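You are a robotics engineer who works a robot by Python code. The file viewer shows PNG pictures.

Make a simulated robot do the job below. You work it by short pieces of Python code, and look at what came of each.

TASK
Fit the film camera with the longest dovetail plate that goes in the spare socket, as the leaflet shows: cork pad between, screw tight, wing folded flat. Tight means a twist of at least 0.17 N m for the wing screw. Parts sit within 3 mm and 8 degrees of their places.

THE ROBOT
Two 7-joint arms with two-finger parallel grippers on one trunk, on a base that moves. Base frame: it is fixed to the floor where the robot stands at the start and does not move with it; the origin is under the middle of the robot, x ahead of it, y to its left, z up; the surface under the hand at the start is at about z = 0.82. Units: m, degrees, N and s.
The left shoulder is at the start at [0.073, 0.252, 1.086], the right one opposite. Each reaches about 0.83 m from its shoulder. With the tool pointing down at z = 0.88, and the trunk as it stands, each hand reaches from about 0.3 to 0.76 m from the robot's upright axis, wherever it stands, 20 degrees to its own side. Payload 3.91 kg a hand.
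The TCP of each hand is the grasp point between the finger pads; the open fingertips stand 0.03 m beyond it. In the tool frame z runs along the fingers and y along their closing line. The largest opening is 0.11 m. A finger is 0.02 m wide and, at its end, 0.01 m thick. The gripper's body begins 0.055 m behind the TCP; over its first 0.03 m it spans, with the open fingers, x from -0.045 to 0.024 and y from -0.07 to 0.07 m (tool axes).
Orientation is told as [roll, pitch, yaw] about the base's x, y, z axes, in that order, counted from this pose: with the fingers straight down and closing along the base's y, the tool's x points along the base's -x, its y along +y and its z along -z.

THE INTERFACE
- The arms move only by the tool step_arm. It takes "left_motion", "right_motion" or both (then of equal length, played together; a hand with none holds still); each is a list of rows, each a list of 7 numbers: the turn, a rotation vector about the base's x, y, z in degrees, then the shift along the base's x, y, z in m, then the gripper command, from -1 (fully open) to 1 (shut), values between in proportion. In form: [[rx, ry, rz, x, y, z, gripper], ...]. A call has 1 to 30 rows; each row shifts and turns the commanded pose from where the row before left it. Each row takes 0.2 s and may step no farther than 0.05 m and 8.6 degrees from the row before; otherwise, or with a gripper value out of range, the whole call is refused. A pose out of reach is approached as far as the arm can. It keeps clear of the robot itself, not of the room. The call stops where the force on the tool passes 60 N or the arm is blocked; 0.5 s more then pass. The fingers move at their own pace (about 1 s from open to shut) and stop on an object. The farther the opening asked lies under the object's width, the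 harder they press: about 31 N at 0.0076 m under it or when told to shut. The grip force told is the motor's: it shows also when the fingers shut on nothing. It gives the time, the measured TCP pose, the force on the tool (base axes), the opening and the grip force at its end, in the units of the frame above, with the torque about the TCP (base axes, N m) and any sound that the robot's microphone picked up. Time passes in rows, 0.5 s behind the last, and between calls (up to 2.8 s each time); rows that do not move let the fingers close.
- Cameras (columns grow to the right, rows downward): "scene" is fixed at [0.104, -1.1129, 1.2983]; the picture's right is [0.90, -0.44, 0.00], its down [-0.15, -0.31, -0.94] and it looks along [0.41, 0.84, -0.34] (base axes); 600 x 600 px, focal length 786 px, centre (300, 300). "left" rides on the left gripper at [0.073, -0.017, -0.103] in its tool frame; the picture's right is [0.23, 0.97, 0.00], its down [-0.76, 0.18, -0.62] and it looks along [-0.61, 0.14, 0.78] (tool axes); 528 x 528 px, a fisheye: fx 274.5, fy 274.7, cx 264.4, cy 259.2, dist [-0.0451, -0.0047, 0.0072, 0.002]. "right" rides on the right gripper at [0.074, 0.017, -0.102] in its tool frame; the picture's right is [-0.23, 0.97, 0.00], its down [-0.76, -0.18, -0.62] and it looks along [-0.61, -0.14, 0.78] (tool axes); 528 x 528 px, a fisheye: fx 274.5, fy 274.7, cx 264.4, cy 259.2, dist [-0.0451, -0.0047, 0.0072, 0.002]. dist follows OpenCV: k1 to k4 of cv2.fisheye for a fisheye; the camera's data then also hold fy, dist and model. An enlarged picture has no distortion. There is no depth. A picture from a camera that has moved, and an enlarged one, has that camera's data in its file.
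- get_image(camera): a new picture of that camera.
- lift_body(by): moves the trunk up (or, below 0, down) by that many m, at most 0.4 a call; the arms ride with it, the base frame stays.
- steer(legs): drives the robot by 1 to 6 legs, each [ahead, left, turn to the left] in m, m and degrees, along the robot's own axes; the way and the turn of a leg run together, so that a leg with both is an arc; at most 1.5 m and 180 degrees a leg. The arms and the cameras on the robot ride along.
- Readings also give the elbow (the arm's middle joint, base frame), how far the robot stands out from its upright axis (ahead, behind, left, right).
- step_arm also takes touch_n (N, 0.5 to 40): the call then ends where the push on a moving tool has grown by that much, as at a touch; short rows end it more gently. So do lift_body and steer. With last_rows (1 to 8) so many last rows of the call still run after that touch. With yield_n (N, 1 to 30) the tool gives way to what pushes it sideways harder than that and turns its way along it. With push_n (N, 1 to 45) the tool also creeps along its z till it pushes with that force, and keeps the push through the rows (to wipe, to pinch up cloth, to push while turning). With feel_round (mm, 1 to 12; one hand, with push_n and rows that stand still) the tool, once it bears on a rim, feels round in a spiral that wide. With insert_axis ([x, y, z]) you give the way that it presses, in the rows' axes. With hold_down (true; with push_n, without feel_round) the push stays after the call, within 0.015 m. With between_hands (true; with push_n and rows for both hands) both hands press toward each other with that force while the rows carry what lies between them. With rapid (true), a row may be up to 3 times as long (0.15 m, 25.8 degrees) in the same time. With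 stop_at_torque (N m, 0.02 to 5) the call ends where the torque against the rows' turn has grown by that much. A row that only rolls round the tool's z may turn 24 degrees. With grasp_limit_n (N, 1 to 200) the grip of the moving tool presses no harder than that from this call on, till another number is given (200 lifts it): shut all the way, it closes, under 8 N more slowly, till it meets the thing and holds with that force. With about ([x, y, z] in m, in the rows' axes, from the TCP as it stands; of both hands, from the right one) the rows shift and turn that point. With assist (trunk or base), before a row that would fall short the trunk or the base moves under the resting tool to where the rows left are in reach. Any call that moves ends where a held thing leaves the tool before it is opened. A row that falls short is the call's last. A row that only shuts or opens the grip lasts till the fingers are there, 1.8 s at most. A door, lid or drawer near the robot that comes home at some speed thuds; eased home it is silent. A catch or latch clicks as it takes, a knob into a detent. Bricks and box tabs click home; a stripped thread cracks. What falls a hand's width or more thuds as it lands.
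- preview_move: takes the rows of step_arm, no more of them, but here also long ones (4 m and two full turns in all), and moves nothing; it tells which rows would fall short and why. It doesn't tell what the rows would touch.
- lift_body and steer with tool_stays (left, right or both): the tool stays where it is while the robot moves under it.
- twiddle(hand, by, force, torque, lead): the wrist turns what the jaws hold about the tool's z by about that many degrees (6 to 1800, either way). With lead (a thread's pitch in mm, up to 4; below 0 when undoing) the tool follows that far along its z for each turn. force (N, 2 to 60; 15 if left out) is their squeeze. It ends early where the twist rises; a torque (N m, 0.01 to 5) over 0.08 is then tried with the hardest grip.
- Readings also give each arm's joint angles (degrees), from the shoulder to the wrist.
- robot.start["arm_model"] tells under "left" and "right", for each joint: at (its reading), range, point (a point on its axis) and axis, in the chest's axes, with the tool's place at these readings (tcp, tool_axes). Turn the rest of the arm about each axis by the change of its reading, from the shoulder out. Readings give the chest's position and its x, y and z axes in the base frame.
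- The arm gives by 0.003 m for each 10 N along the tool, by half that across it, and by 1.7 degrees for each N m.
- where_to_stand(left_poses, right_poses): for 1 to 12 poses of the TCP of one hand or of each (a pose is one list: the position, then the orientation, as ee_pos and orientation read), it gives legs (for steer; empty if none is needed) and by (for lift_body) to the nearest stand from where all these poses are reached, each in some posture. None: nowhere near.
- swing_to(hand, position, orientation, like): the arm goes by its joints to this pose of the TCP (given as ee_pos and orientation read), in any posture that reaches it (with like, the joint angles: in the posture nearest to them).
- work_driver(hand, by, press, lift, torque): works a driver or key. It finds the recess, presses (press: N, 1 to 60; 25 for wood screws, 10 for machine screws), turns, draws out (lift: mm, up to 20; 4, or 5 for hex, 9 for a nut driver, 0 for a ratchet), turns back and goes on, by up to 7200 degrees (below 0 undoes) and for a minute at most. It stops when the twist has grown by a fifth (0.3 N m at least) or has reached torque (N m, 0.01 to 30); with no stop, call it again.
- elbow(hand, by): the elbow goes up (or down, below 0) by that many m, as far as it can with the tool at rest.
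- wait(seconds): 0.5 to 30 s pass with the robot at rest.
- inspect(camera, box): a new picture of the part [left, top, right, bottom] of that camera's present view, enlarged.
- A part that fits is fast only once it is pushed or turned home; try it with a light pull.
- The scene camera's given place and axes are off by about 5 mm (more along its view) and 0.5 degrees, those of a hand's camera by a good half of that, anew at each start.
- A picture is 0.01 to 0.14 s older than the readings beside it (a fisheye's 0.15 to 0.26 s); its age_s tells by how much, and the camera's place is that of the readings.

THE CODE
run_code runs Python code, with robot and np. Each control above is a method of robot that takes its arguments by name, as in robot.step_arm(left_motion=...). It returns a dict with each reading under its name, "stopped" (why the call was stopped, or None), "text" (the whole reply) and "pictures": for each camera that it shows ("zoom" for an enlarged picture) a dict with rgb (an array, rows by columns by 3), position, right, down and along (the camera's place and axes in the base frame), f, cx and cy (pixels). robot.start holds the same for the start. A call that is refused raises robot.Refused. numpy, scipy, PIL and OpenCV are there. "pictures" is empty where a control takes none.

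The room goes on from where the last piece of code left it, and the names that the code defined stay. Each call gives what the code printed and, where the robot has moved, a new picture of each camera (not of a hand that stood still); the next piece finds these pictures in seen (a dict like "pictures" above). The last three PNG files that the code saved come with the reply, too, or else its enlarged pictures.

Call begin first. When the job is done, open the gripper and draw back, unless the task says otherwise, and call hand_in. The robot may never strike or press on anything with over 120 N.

Request:
begin()

```text
The code runs in /workdir/runs/start0.
time: 0.0
left_ee_pos: [0.4244, 0.0774, 1.2013]
left_orientation: [-0.1, -0.2, 0.0]
left_force: [1.3, -0.3, 0.9]
left_ft_torque: [-0.04, 0.02, -0.01]
left_opening: 0.1101
left_grasp_force: 0.0
left_joint angles: [149.2, 20.3, -72.4, 89.4, -60.9, 115.2, -100.0]
left_elbow: [0.3532, 0.3415, 1.2448]
right_ee_pos: [0.4301, -0.2765, 1.1936]
right_orientation: [0.0, 0.0, 0.0]
right_force: [0.0, 0.2, 0.0]
right_ft_torque: [-0.01, -0.01, -0.01]
right_opening: 0.11
right_grasp_force: 0.0
right_joint angles: [11.4, 139.5, 45.1, 98.0, 137.9, -95.6, 38.9]
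right_elbow: [0.1801, -0.4525, 1.3303]
trunk travel left (down, up): [-0.35, 0.164]
robot x, y, heading: [0.0006, 0.0013, -0.1]
stands out: [0.483, 0.306, 0.413, 0.533]
chest position: [0.0556, 0.0014, 1.0957]
chest axes: [[0.8595, 0.0, -0.5112], [0.0, 1.0, 0.0], [0.5112, 0.0, 0.8595]]
at 0 s; pictures: scene, right, left
```

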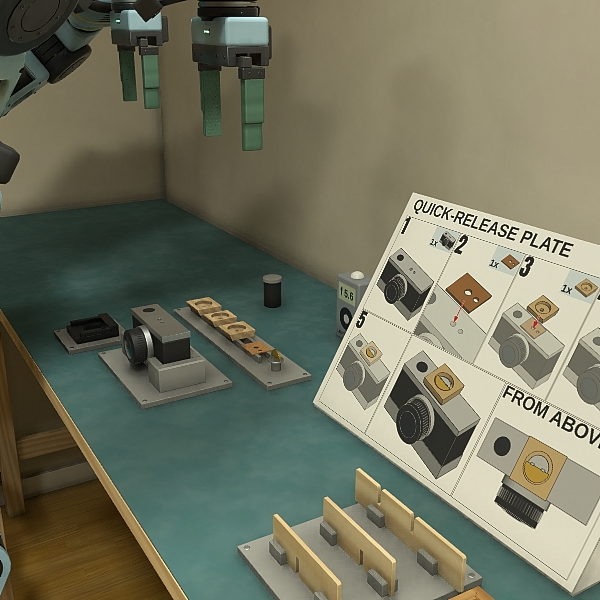

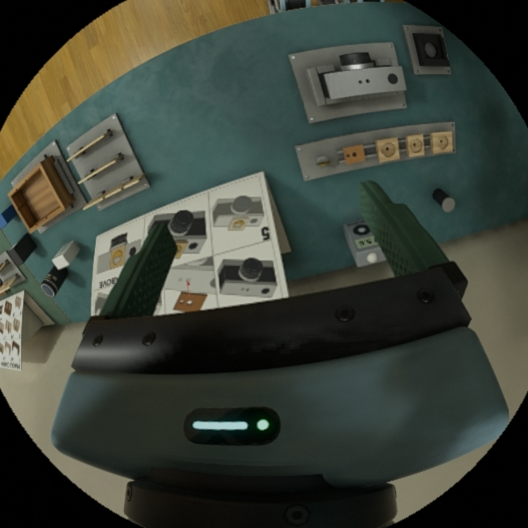

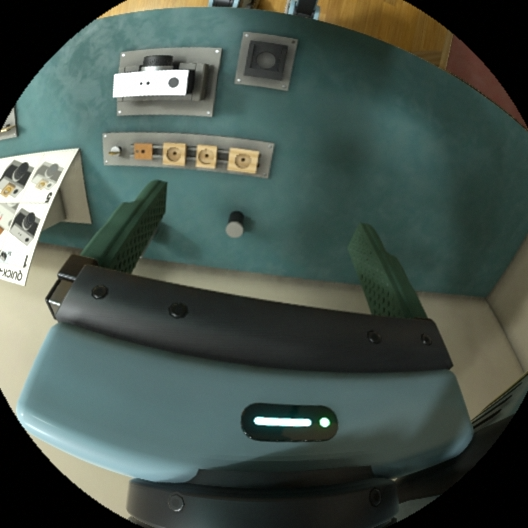

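```python
from PIL import Image
import cv2
print(robot.start.keys())
print(robot.start['arm_model'])
def save(p,name):
    Image.fromarray(p['rgb']).save(name)
r=robot.inspect(camera='scene',box=[310,180,600,470]); print(r['text']); save(r['pictures']['zoom'],'a.png')
r=robot.inspect(camera='scene',box=[370,340,600,570]); save(r['pictures']['zoom'],'b.png')
r=robot.inspect(camera='scene',box=[40,230,320,450]); save(r['pictures']['zoom'],'c.png')
print({k:(v if k!='rgb' else v.shape) for k,v in r['pictures']['zoom'].items()})
```

```text
dict_keys(['stopped', 'text', 'time', 'left_ee_pos', 'left_orientation', 'left_force', 'left_ft_torque', 'left_opening', 'left_grasp_force', 'left_joint angles', 'left_elbow', 'right_ee_pos', 'right_orientation', 'right_force', 'right_ft_torque', 'right_opening', 'right_grasp_force', 'right_joint angles', 'right_elbow', 'trunk travel left (down, up)', 'robot x, y, heading', 'stands out', 'chest position', 'chest axes', 'pictures', 'arm_model'])
{'left': {'at': [149.17, 20.3, -72.43, 89.44, -60.87, 115.16, -100.0], 'range': [[-66.0, 170.0], [-23.0, 147.0], [-147.0, 147.0], [2.0, 144.0], [-164.0, 164.0], [-115.0, 115.0], [-172.0, 172.0]], 'point': [[0.02, 0.182, 0.0], [0.02, 0.252, 0.0], [0.068, 0.2866, 0.0804], [0.1773, 0.3407, 0.2812], [0.1834, 0.2638, 0.3491], [0.1656, 0.0777, 0.4424], [0.1939, 0.0776, 0.3952]], 'axis': [[0.0, -1.0, 0.0], [-0.8587, 0.0, 0.5125], [-0.4806, -0.347, -0.8054], [0.8723, -0.2831, -0.3986], [0.0849, 0.8907, -0.4467], [0.8452, 0.173, 0.5056], [-0.5136, 0.0019, 0.858]], 'slides': [False, False, False, False, False, False, False], 'tcp': [0.2632, 0.0774, 0.2794], 'tool_axes': [[-0.858, 0.0006, -0.5136], [0.0015, 1.0, -0.0013], [0.5136, -0.0019, -0.858]]}, 'right': {'at': [11.4, 139.55, 45.14, 98.0, 137.93, -95.64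, 38.86], 'range': [[-66.0, 170.0], [-23.0, 147.0], [-147.0, 147.0], [2.0, 144.0], [-164.0, 164.0], [-115.0, 115.0], [-172.0, 172.0]], 'point': [[0.02, -0.182, 0.0], [0.02, -0.252, 0.0], [0.005, -0.3168, 0.0745], [-0.012, -0.4517, 0.266], [0.0465, -0.4074, 0.3378], [0.1751, -0.2769, 0.4383], [0.2033, -0.2769, 0.391]], 'axis': [[0.0, -1.0, 0.0], [-0.9803, 0.0, -0.1976], [-0.1504, -0.6488, 0.746], [-0.7853, 0.5367, 0.3085], [0.6156, 0.6245, 0.4807], [0.5392, -0.7786, 0.3209], [0.5114, -0.0001, -0.8593]], 'slides': [False, False, False, False, False, False, False], 'tcp': [0.2723, -0.2769, 0.275], 'tool_axes': [[-0.8593, -0.0001, -0.5114], [0.0, 1.0, -0.0001], [0.5114, -0.0001, -0.8593]]}}
2.07 times; it has an f, cx and cy of its own
{'position': array([ 0.104 , -1.1129,  1.2983]), 'right': array([ 0.8975, -0.441 ,  0.    ]), 'down': array([-0.1519, -0.3092, -0.9388]), 'along': array([ 0.414 ,  0.8425, -0.3445]), 'f': 1684.5, 'cx': 557.1, 'cy': 214.3, 'age_s': 0.082, 'rgb': (600, 600, 3)}
at 0 s; pictures: a.png, b.png, c.png
```

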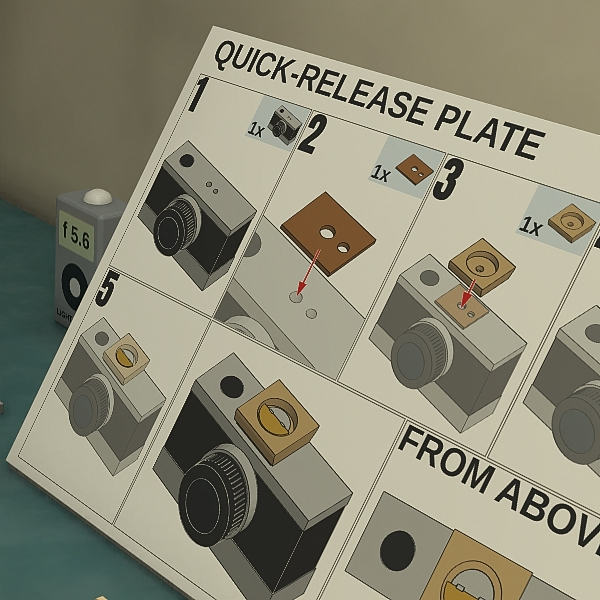

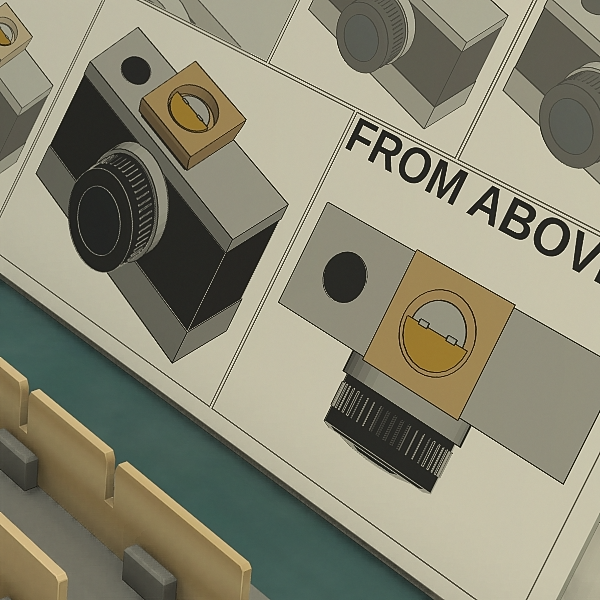

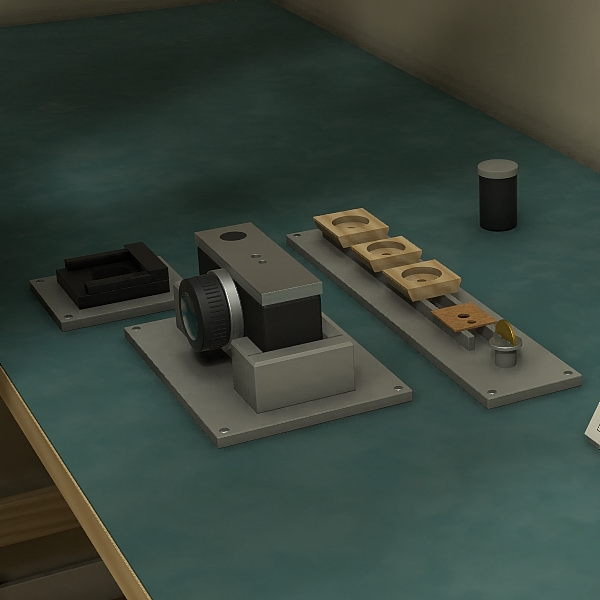

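```python
r=robot.inspect(camera='right',box=[85,160,300,330]); print(r['text']); save(r['pictures']['zoom'],'a.png')
r=robot.inspect(camera='left',box=[95,20,310,190]); save(r['pictures']['zoom'],'b.png')
r=robot.inspect(camera='scene',box=[50,280,190,400]); save(r['pictures']['zoom'],'c.png')
for c in ['left','right']:
    print({k:(v if k!='rgb' else v.shape) for k,v in robot.start['pictures'][c].items()})
```

```text
1.96 times; it has an f, cx and cy of its own
{'position': array([0.3514, 0.0613, 1.3033]), 'right': array([-0.2256,  0.9742, -0.0029]), 'down': array([0.7596, 0.1778, 0.6256]), 'along': array([ 0.6099,  0.139 , -0.7802]), 'f': 274.5, 'cx': 264.4, 'cy': 259.2, 'fy': 274.7, 'dist': array([-0.0451, -0.0047,  0.0072,  0.002 ]), 'model': 'fisheye', 'age_s': 0.159, 'rgb': (528, 528, 3)}
{'position': array([ 0.3566, -0.2609,  1.2973]), 'right': array([2.259e-01, 9.742e-01, 5.000e-04]), 'down': array([ 0.7609, -0.1768,  0.6242]), 'along': array([ 0.6081, -0.1406, -0.7813]), 'f': 274.5, 'cx': 264.4, 'cy': 259.2, 'fy': 274.7, 'dist': array([-0.0451, -0.0047,  0.0072,  0.002 ]), 'model': 'fisheye', 'age_s': 0.231, 'rgb': (528, 528, 3)}
at 0 s; pictures: a.png, b.png, c.png
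```

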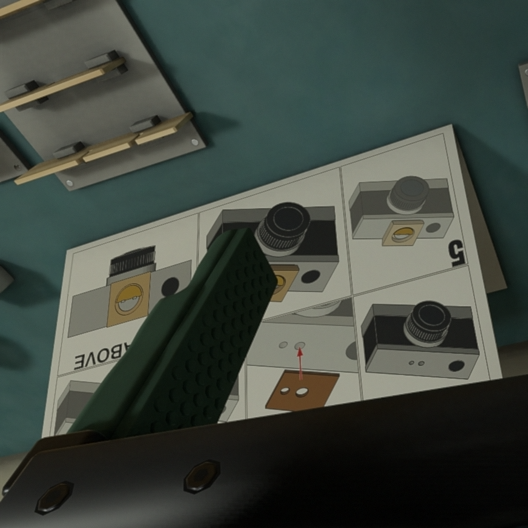

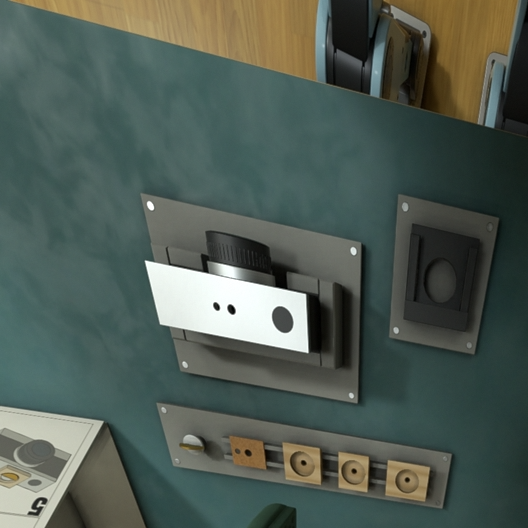

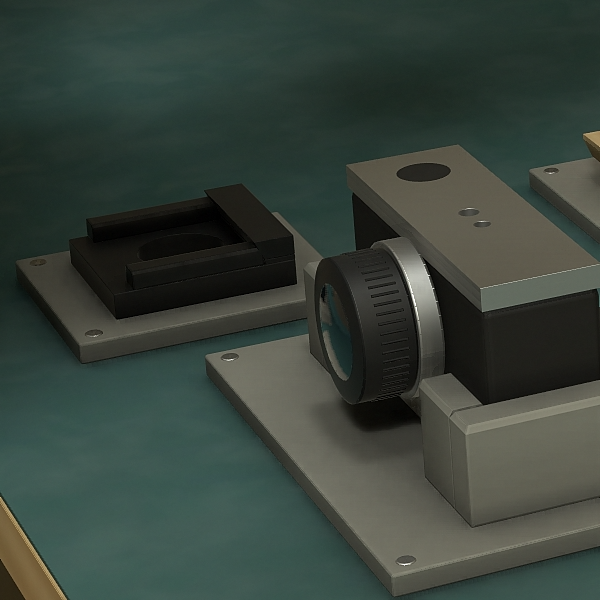

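```python
from scipy.spatial.transform import Rotation as Rot
R0=np.diag([-1.,1,-1])
def o2R(o): return Rot.from_euler('xyz',o,degrees=True).as_matrix()@R0
def R2o(R): return Rot.from_matrix(R@R0.T).as_euler('xyz',degrees=True)
def ray(p,u,v):
    x=(u-p['cx'])/p['f']; y=(v-p['cy'])/p.get('fy',p['f'])
    if p.get('model')=='fisheye':
        td=np.hypot(x,y); k=p['dist']; t=td
        for _ in range(20):
            t=td/(1+k[0]*t**2+k[1]*t**4+k[2]*t**6+k[3]*t**8)
        s=np.sin(t)/max(td,1e-9); d=np.array([x*s,y*s,np.cos(t)])
    else:
        d=np.array([x,y,1.]); d/=np.linalg.norm(d)
    return np.array(p['position']), d[0]*np.array(p['right'])+d[1]*np.array(p['down'])+d[2]*np.array(p['along'])
def proj(p,P):
    P=np.atleast_2d(P)-p['position']
    x=P@p['right']; y=P@p['down']; z=P@p['along']
    if p.get('model')=='fisheye':
        r=np.hypot(x,y); t=np.arctan2(r,z); k=p['dist']
        td=t*(1+k[0]*t**2+k[1]*t**4+k[2]*t**6+k[3]*t**8)
        s=td/np.maximum(r,1e-12)
        return np.c_[p['cx']+p['f']*x*s,p['cy']+p['fy']*y*s]
    return np.c_[p['cx']+p['f']*x/z,p['cy']+p.get('fy',p['f'])*y/z]
def onz(p,u,v,z):
    o,d=ray(p,u,v); return o+d*(z-o[2])/d[2]
def tri(obs):
    A=np.zeros((3,3));b=np.zeros(3);rs=[]
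    for p,u,v in obs:
        o,d=ray(p,u,v);M=np.eye(3)-np.outer(d,d);A+=M;b+=M@o;rs.append((o,M))
    X=np.linalg.solve(A,b)
    return X,[np.linalg.norm(M@(X-o))*1000 for o,M in rs]
np.set_printoptions(precision=4,suppress=True,linewidth=150)
S=robot.start['pictures']
L,Rr,Sc=S['left'],S['right'],S['scene']
print('hole',tri([(L,148,83),(Rr,368,81),(Sc,159.5,324)]))
print('battery',tri([(L,174,83),(Rr,393,79),(Sc,149,316.5)]))
print('screw',tri([(L,116,151),(Rr,322,160),(Sc,276,357)]))
print('pad',tri([(L,143,152),(Rr,353,154),(Sc,256,347)]))
print('p1',tri([(L,174,154),(Rr,388,149),(Sc,236,328)]))
print('p2',tri([(L,206,156),(Rr,416,145),(Sc,220,315)]))
print('p3',tri([(L,243,160),(Rr,442,142),(Sc,203,303)]))
print('socket',tri([(L,267,60),(Rr,430,49),(Sc,92,332)]))
print('leaf bl',tri([(L,79,149),(Rr,264,172),(Sc,313,403)]))
for uv in [(313,403),(415,192),(565,594)]:
    print(onz(Sc,*uv,0.82))
```

```text
hole (array([ 0.38  , -0.1119,  0.8902]), [np.float64(2.339015968574621), np.float64(2.2987185988466896), np.float64(3.0903544257398132)])
battery (array([ 0.3776, -0.0687,  0.8875]), [np.float64(3.3522335119027327), np.float64(3.2016403911753333), np.float64(3.9661224126196144)])
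screw (array([ 0.5196, -0.1927,  0.8413]), [np.float64(2.2146692333742144), np.float64(2.6720438723873956), np.float64(1.523761634406727)])
pad (array([ 0.5171, -0.1337,  0.8357]), [np.float64(2.605422332236686), np.float64(2.46837767722988), np.float64(3.618036208403769)])
p1 (array([ 0.5119, -0.0676,  0.8431]), [np.float64(1.9834778709215033), np.float64(1.6870511748878405), np.float64(3.428113406270051)])
p2 (array([ 0.5075, -0.0079,  0.8445]), [np.float64(1.1145792319123689), np.float64(1.5392685700274444), np.float64(2.6462661230337696)])
p3 (array([0.5032, 0.0572, 0.8437]), [np.float64(1.154689387198148), np.float64(2.531626617749651), np.float64(3.601795874675254)])
socket (array([0.3169, 0.0571, 0.8248]), [np.float64(2.137844996448376), np.float64(0.2587297490253514), np.float64(2.3834411295459392)])
leaf bl (array([ 0.5261, -0.3002,  0.821 ]), [np.float64(1.407008608987334), np.float64(2.5039084092648554), np.float64(3.8200128778654925)])
[ 0.5224 -0.2999  0.82  ]
[1.3605 0.7079 0.82  ]
[ 0.5576 -0.7153  0.82  ]
at 0 s; pictures: none, as the robot has not moved
```

```python
ST={}
def upd(r):
    for k,v in r.items():
        if k not in('pictures','text'): ST[k]=v
    return r
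upd(robot.start)
def pose(h): return np.array(ST[h+'_ee_pos']),o2R(ST[h+'_orientation'])
def rep(r,h):
    print('t',r.get('time'),'stop',r.get('stopped'),'pos',r[h+'_ee_pos'],'ori',r[h+'_orientation'],'F',r[h+'_force'],'T',r[h+'_ft_torque'],'open',r[h+'_opening'],'gf',r[h+'_grasp_force'])
G={'left':-1,'right':-1}
def rows_to(h,pos=None,ori=None,g=None,step=0.03,rstep=6,extra=0,frm=None):
    p,R=pose(h) if frm is None else frm
    if g is None: g=G[h]
    dp=np.zeros(3) if pos is None else np.array(pos)-p
    rv=np.zeros(3) if ori is None else Rot.from_matrix(o2R(ori)@R.T).as_rotvec(degrees=True)
    n=int(max(1,np.ceil(np.linalg.norm(dp)/step),np.ceil(np.linalg.norm(rv)/rstep)))
    return [list(rv/n)+list(dp/n)+[g] for _ in range(n)]+[[0]*6+[g] for _ in range(extra)]
def run(h,rows,quiet=False,**kw):
    rows=[[float(x) for x in r] for r in rows]
    r=upd(robot.step_arm(**{h+'_motion':rows},**kw)); G[h]=rows[-1][6]
    if not quiet: rep(r,h)
    return r
def go(h,pos=None,ori=None,g=None,step=0.03,rstep=6,extra=0,**kw):
    return run(h,rows_to(h,pos,ori,g,step,rstep,extra),**kw)
rows=rows_to('right',[0.42,-0.47,1.22],[0,-28,0])
print(robot.preview_move(right_motion=rows)['text'])
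```

```text
every row is in reach
at 0 s; pictures: scene
```

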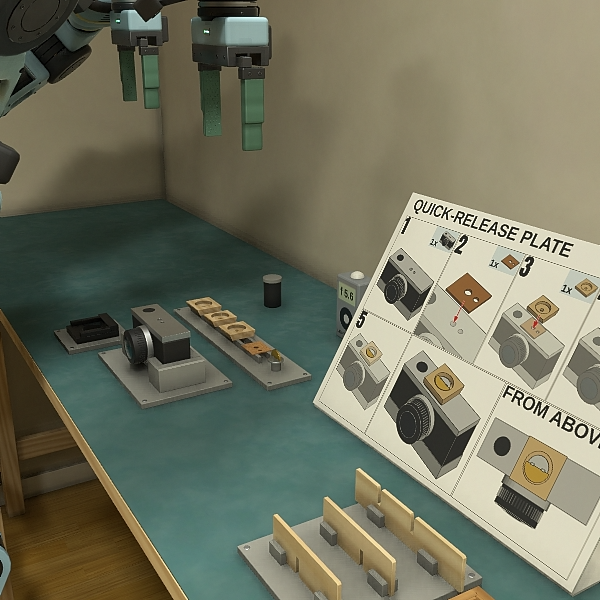

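```python
r=run('right',rows)
```

```text
t 1.9 stop None pos [0.4215, -0.4735, 1.2231] ori [0.1, -28.1, 0.0] F [0.9, 0.3, 0.8] T [0.02, -0.01, 0.01] open 0.11 gf 0.0
at 2 s; pictures: scene, right
```

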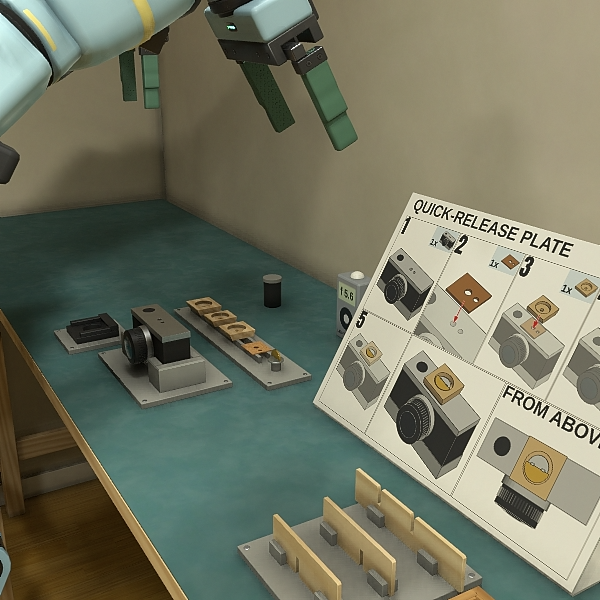

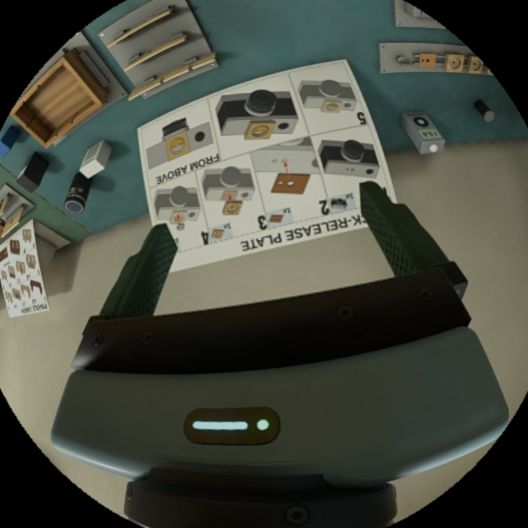

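```python
def zoom(cam,box,name=None,rot=False,scale=1):
    r=robot.inspect(camera=cam,box=[int(round(b)) for b in box]); p=r['pictures']['zoom']
    if name:
        im=Image.fromarray(p['rgb'])
        if scale!=1: im=im.resize((int(im.width*scale),int(im.height*scale)),Image.LANCZOS)
        if rot: im=im.rotate(180)
        im.save(name)
    return p
zoom('right',[140,160,260,280],'a.png',True,1.6)
zoom('right',[240,110,380,250],'b.png',True,1.6)
zoom('right',[130,60,310,200],'c.png',True,1.6);
```

```text
at 2 s; pictures: a.png, b.png, c.png
```

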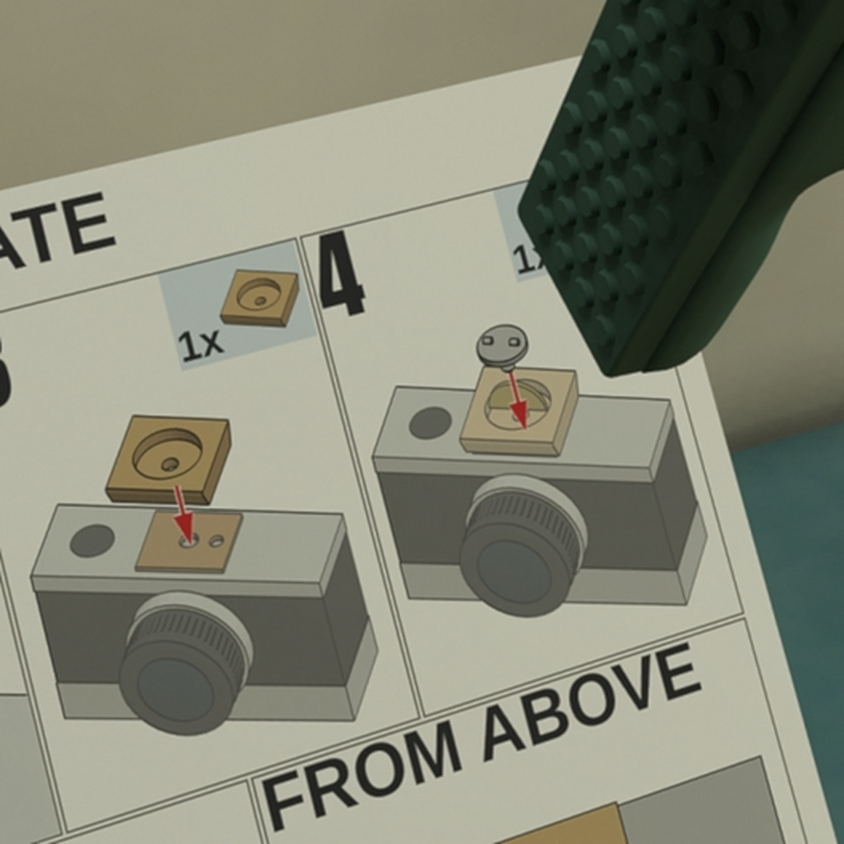

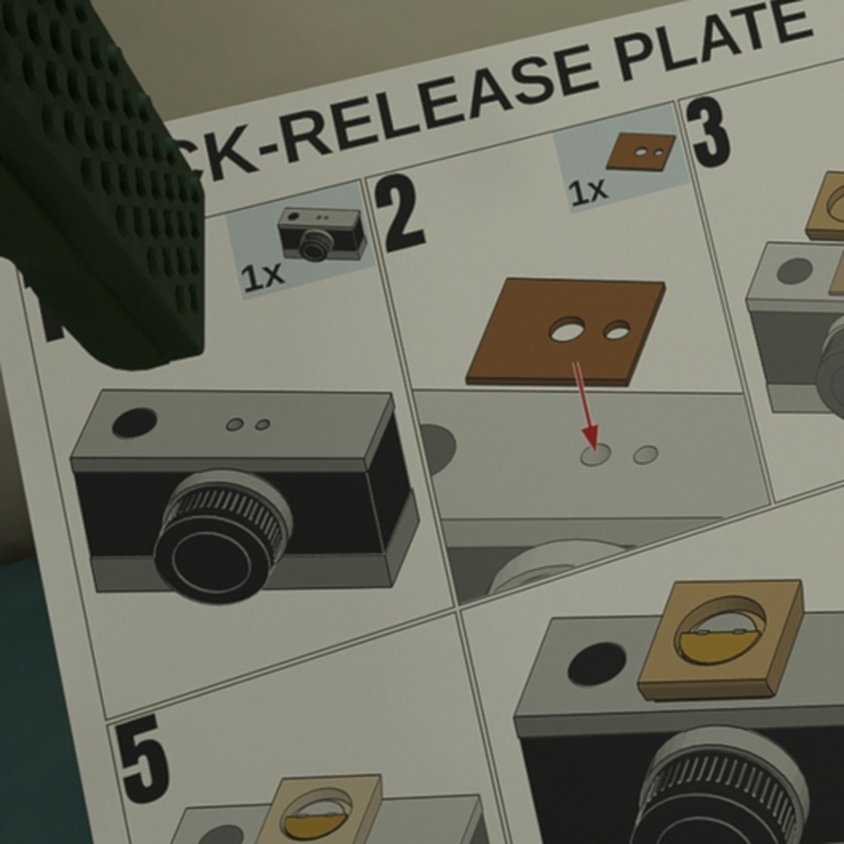

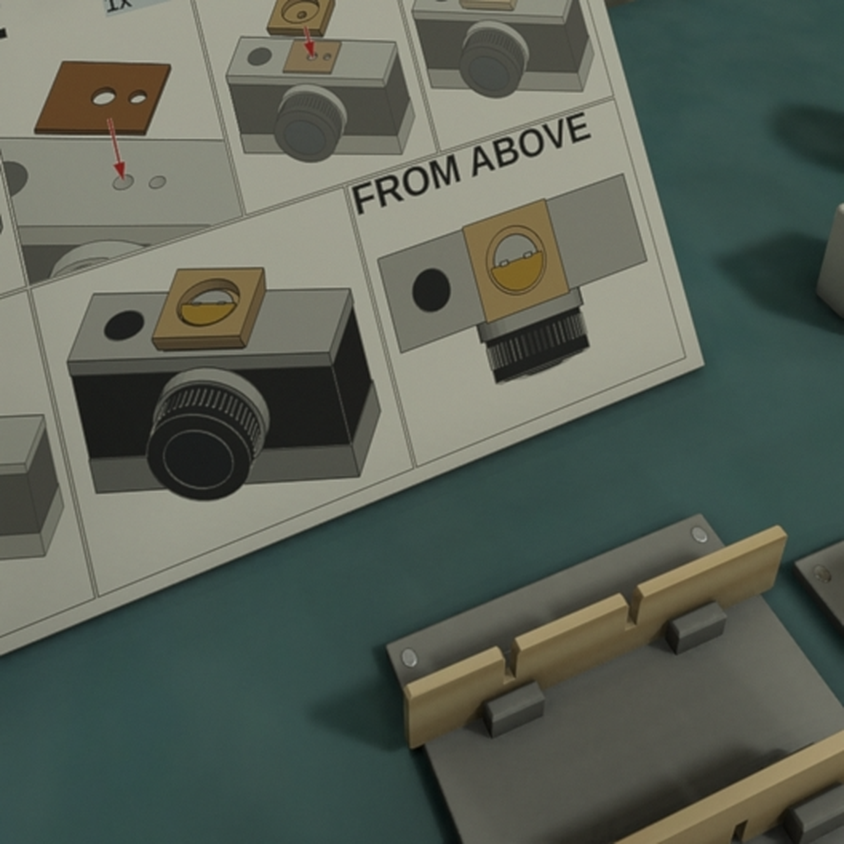

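```python
r=go('right',[0.40,-0.36,1.17],[0,0,0])
rows=rows_to('left',[0.53,0.02,0.97],[0,0,0])
print(robot.preview_move(left_motion=rows)['text'])
r=run('left',rows)
print(r['left_joint angles'],r['left_elbow'])
```

```text
t 3.4 stop None pos [0.4, -0.3539, 1.166] ori [-0.2, 0.1, -0.2] F [0.1, -0.2, -0.4] T [-0.03, 0.0, -0.01] open 0.11 gf 0.0
every row is in reach
t 5.6 stop None pos [0.5325, 0.0194, 0.9725] ori [-0.1, -0.1, 0.0] F [-0.6, 0.3, -0.3] T [-0.01, 0.02, 0.0] open 0.1101 gf 0.2
[133.5, 13.0, -93.7, 83.0, -77.8, 90.6, -110.4] [0.3944, 0.2978, 1.1524]
at 6 s; pictures: scene, right, left
```

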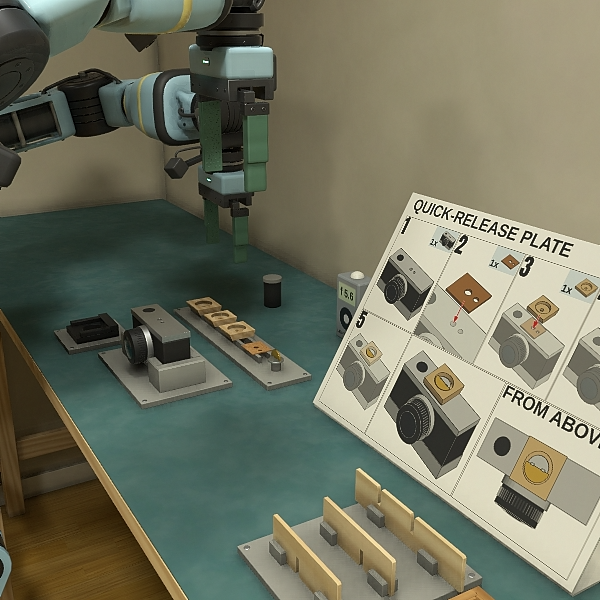

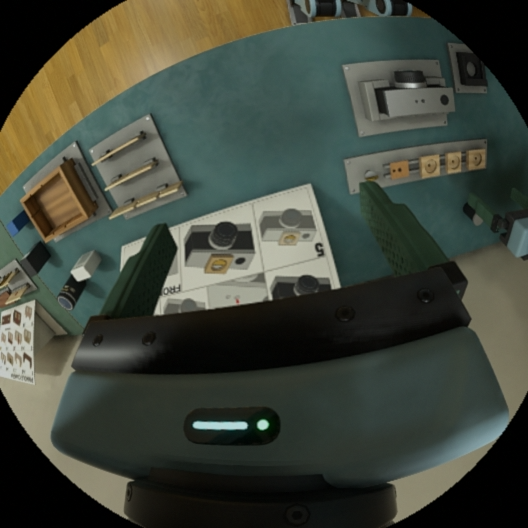

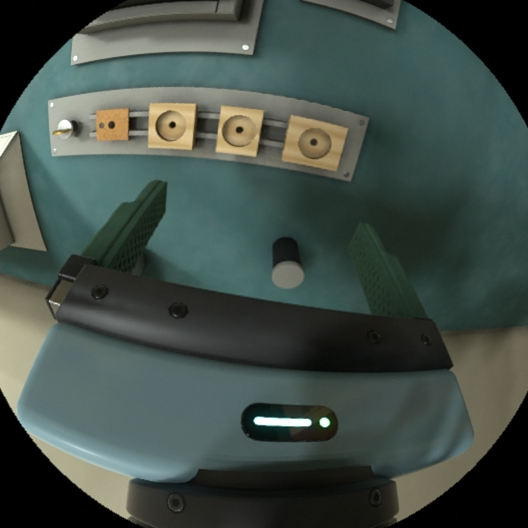

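```python
r=upd(robot.wait(seconds=1)); rep(r,'left'); rep(r,'right')
Z={}
Z['A0']=robot.get_image(camera='left')['pictures']['left']
Z['A1']=zoom('left',[130,82,218,170],'a.png',scale=2)
Z['A2']=zoom('left',[196,86,284,174],'b.png',scale=2)
Z['A3']=zoom('left',[270,98,358,186],'c.png',scale=2)
print({k:(v if k!='rgb' else v.shape) for k,v in Z['A1'].items()})
```

```text
t 6.6 stop None pos [0.5324, 0.0191, 0.9725] ori [-0.1, -0.2, 0.0] F [0.5, 0.0, 0.0] T [0.0, -0.02, 0.02] open 0.1101 gf 0.1
t 6.6 stop None pos [0.4002, -0.3543, 1.1662] ori [0.0, 0.0, -0.2] F [0.5, -0.4, -0.6] T [-0.01, 0.02, 0.03] open 0.11 gf 0.0
{'position': array([0.4574, 0.0024, 1.0746]), 'right': array([-0.2268,  0.9739, -0.0026]), 'down': array([0.7596, 0.1786, 0.6254]), 'along': array([ 0.6095,  0.1399, -0.7804]), 'f': 980.4, 'cx': 678.8, 'cy': 863.4, 'age_s': 0.157, 'rgb': (528, 528, 3)}
at 7 s; pictures: scene, a.png, b.png, c.png
```

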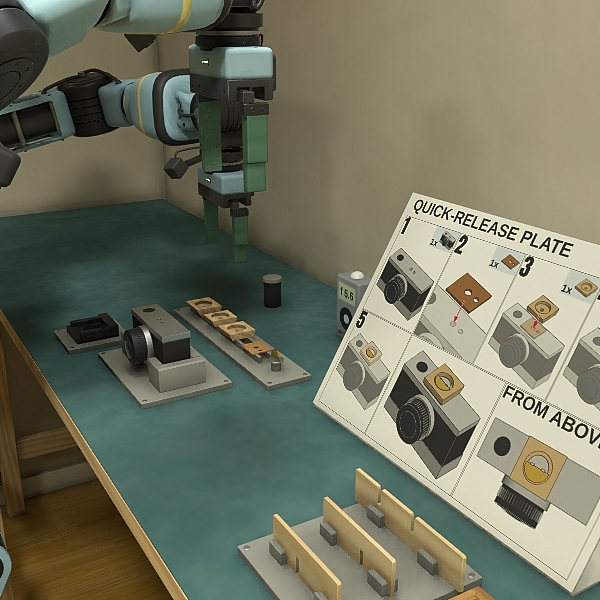

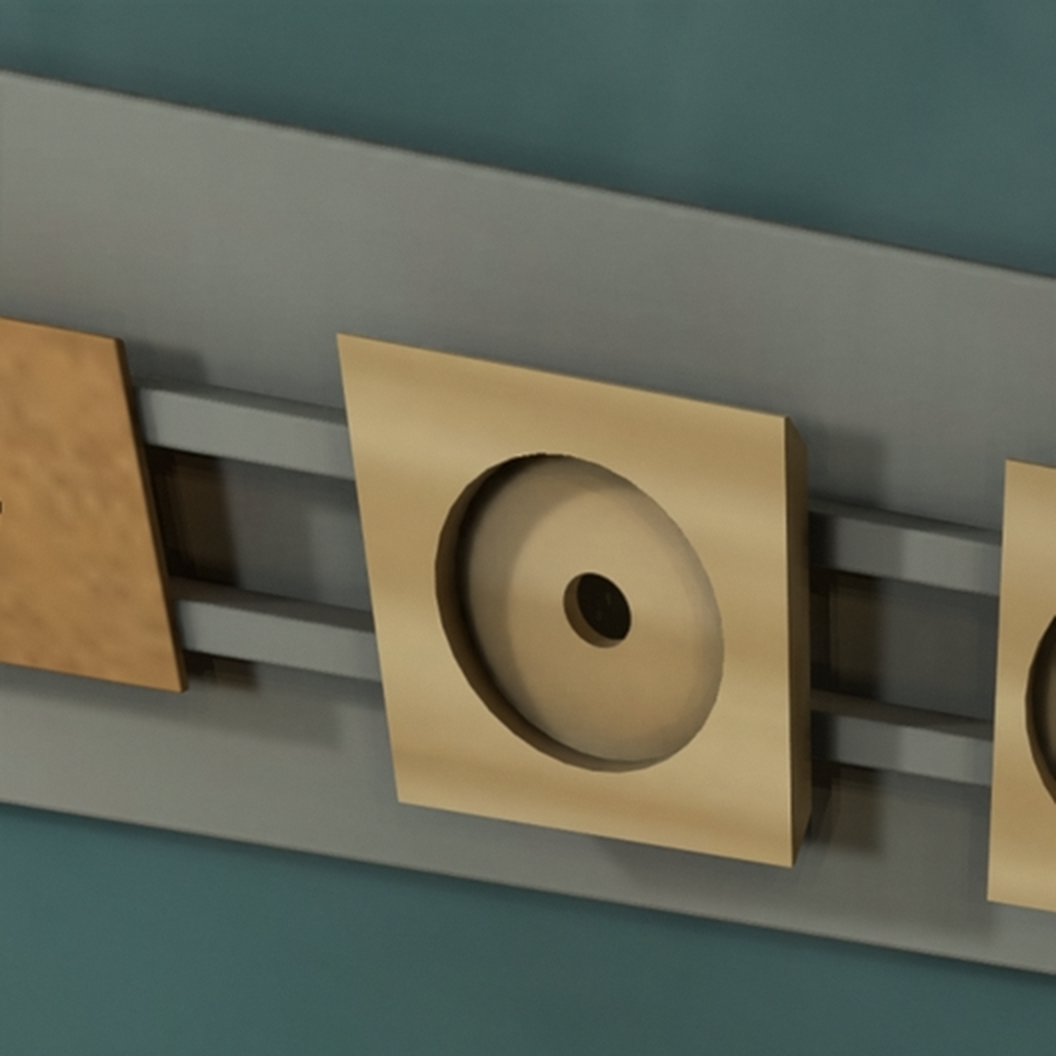

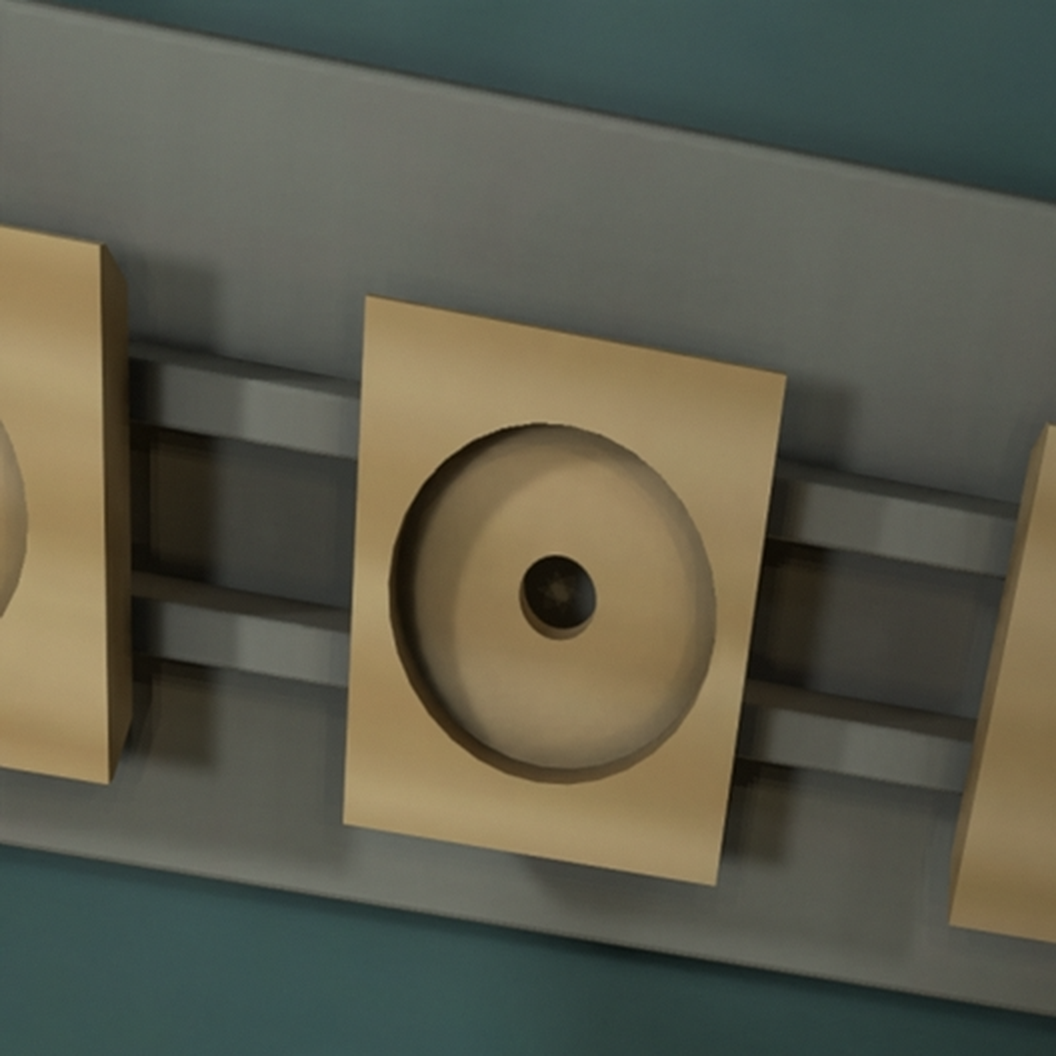

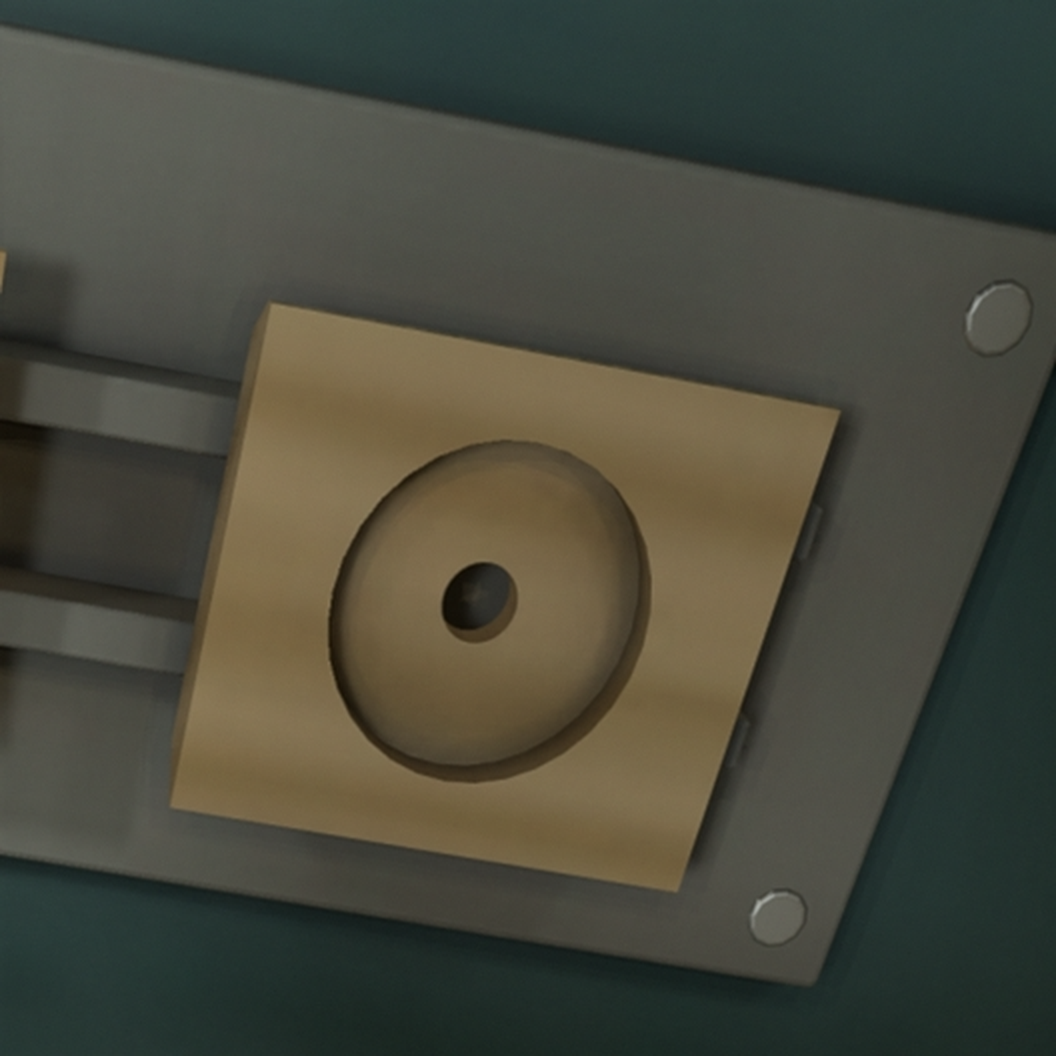

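```python
def px(u,v,s=2): return ((u+0.5)/s-0.5,(v+0.5)/s-0.5)
C={'A1':[(337,333),(785,416),(793,867),(398,801)],'A2':[(366,295),(787,376),(716,886),(343,823)],'A3':[(271,303),(841,410),(679,892),(170,807)]}
for k,c in C.items():
    P=np.array([onz(Z[k],*px(*q),0.845) for q in c])
    print(k,P.mean(0),[round(np.linalg.norm(P[i]-P[(i+1)%4])*1000,1) for i in range(4)],np.degrees(np.arctan2(*(P[1]-P[0])[[1,0]])))
Z['A4']=zoom('left',[40,85,140,170],'a.png',scale=2)
rows=rows_to('left',[0.37,0.075,0.96],[0,0,0])
print(robot.preview_move(left_motion=rows)['text'])
r=run('left',rows)
print(r['left_joint angles'],r['left_elbow'],r['chest position'])
```

```text
A1 [ 0.5122 -0.0679  0.845 ] [np.float64(42.2), np.float64(42.3), np.float64(42.4), np.float64(42.2)] 94.08913458611553
A2 [ 0.5081 -0.0077  0.845 ] [np.float64(35.2), np.float64(42.3), np.float64(35.3), np.float64(42.3)] 93.73573454578221
A3 [0.5037 0.0575 0.845 ] [np.float64(50.3), np.float64(42.3), np.float64(50.5), np.float64(42.2)] 93.96065910322622
every row is in reach
t 8.2 stop None pos [0.3682, 0.0781, 0.959] ori [0.1, 0.0, 0.0] F [0.1, 0.2, 0.1] T [0.0, 0.02, 0.02] open 0.1101 gf 0.0
[135.5, 28.8, -92.1, 125.2, -76.7, 86.7, -84.1] [0.3714, 0.3854, 1.1591] [0.0562, 0.0001, 1.0944]
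at 8 s; pictures: scene, left, a.png
```

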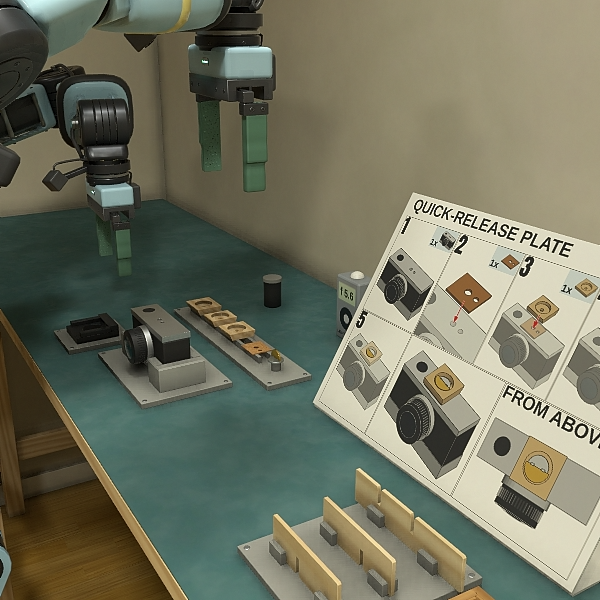

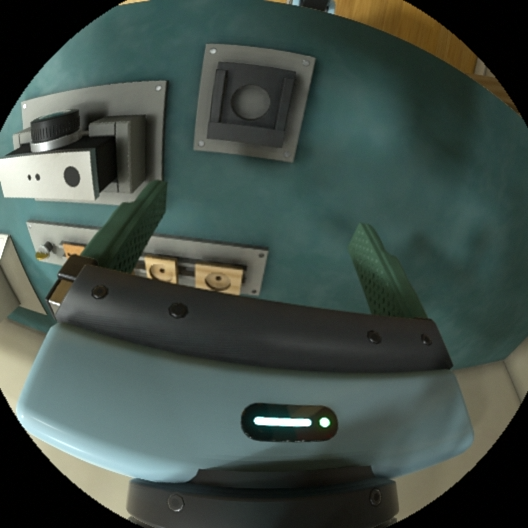

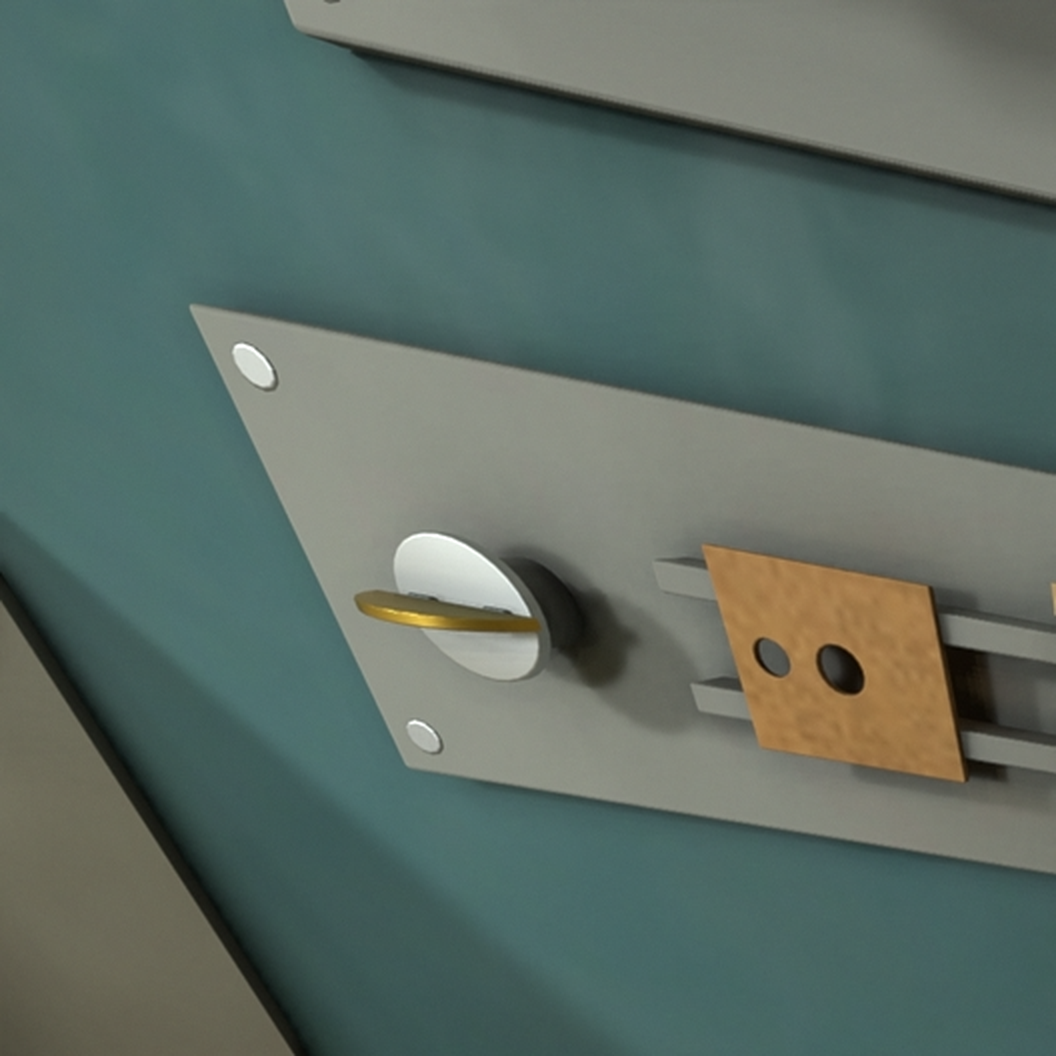

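```python
def zoomg(cam,box,name,gamma=0.55,scale=2,rot=False):
    p=zoom(cam,box)
    a=(255*(p['rgb']/255.)**gamma).astype(np.uint8)
    im=Image.fromarray(a).resize((int(a.shape[1]*scale),int(a.shape[0]*scale)),Image.LANCZOS)
    im.save(name); return p
Z['B0']=seen['left']
Z['B1']=zoomg('left',[200,52,304,156],'a.png')
Z['S1']=zoomg('scene',[45,290,145,390],'b.png',scale=2)
```

```text
at 8 s; pictures: a.png, b.png
```

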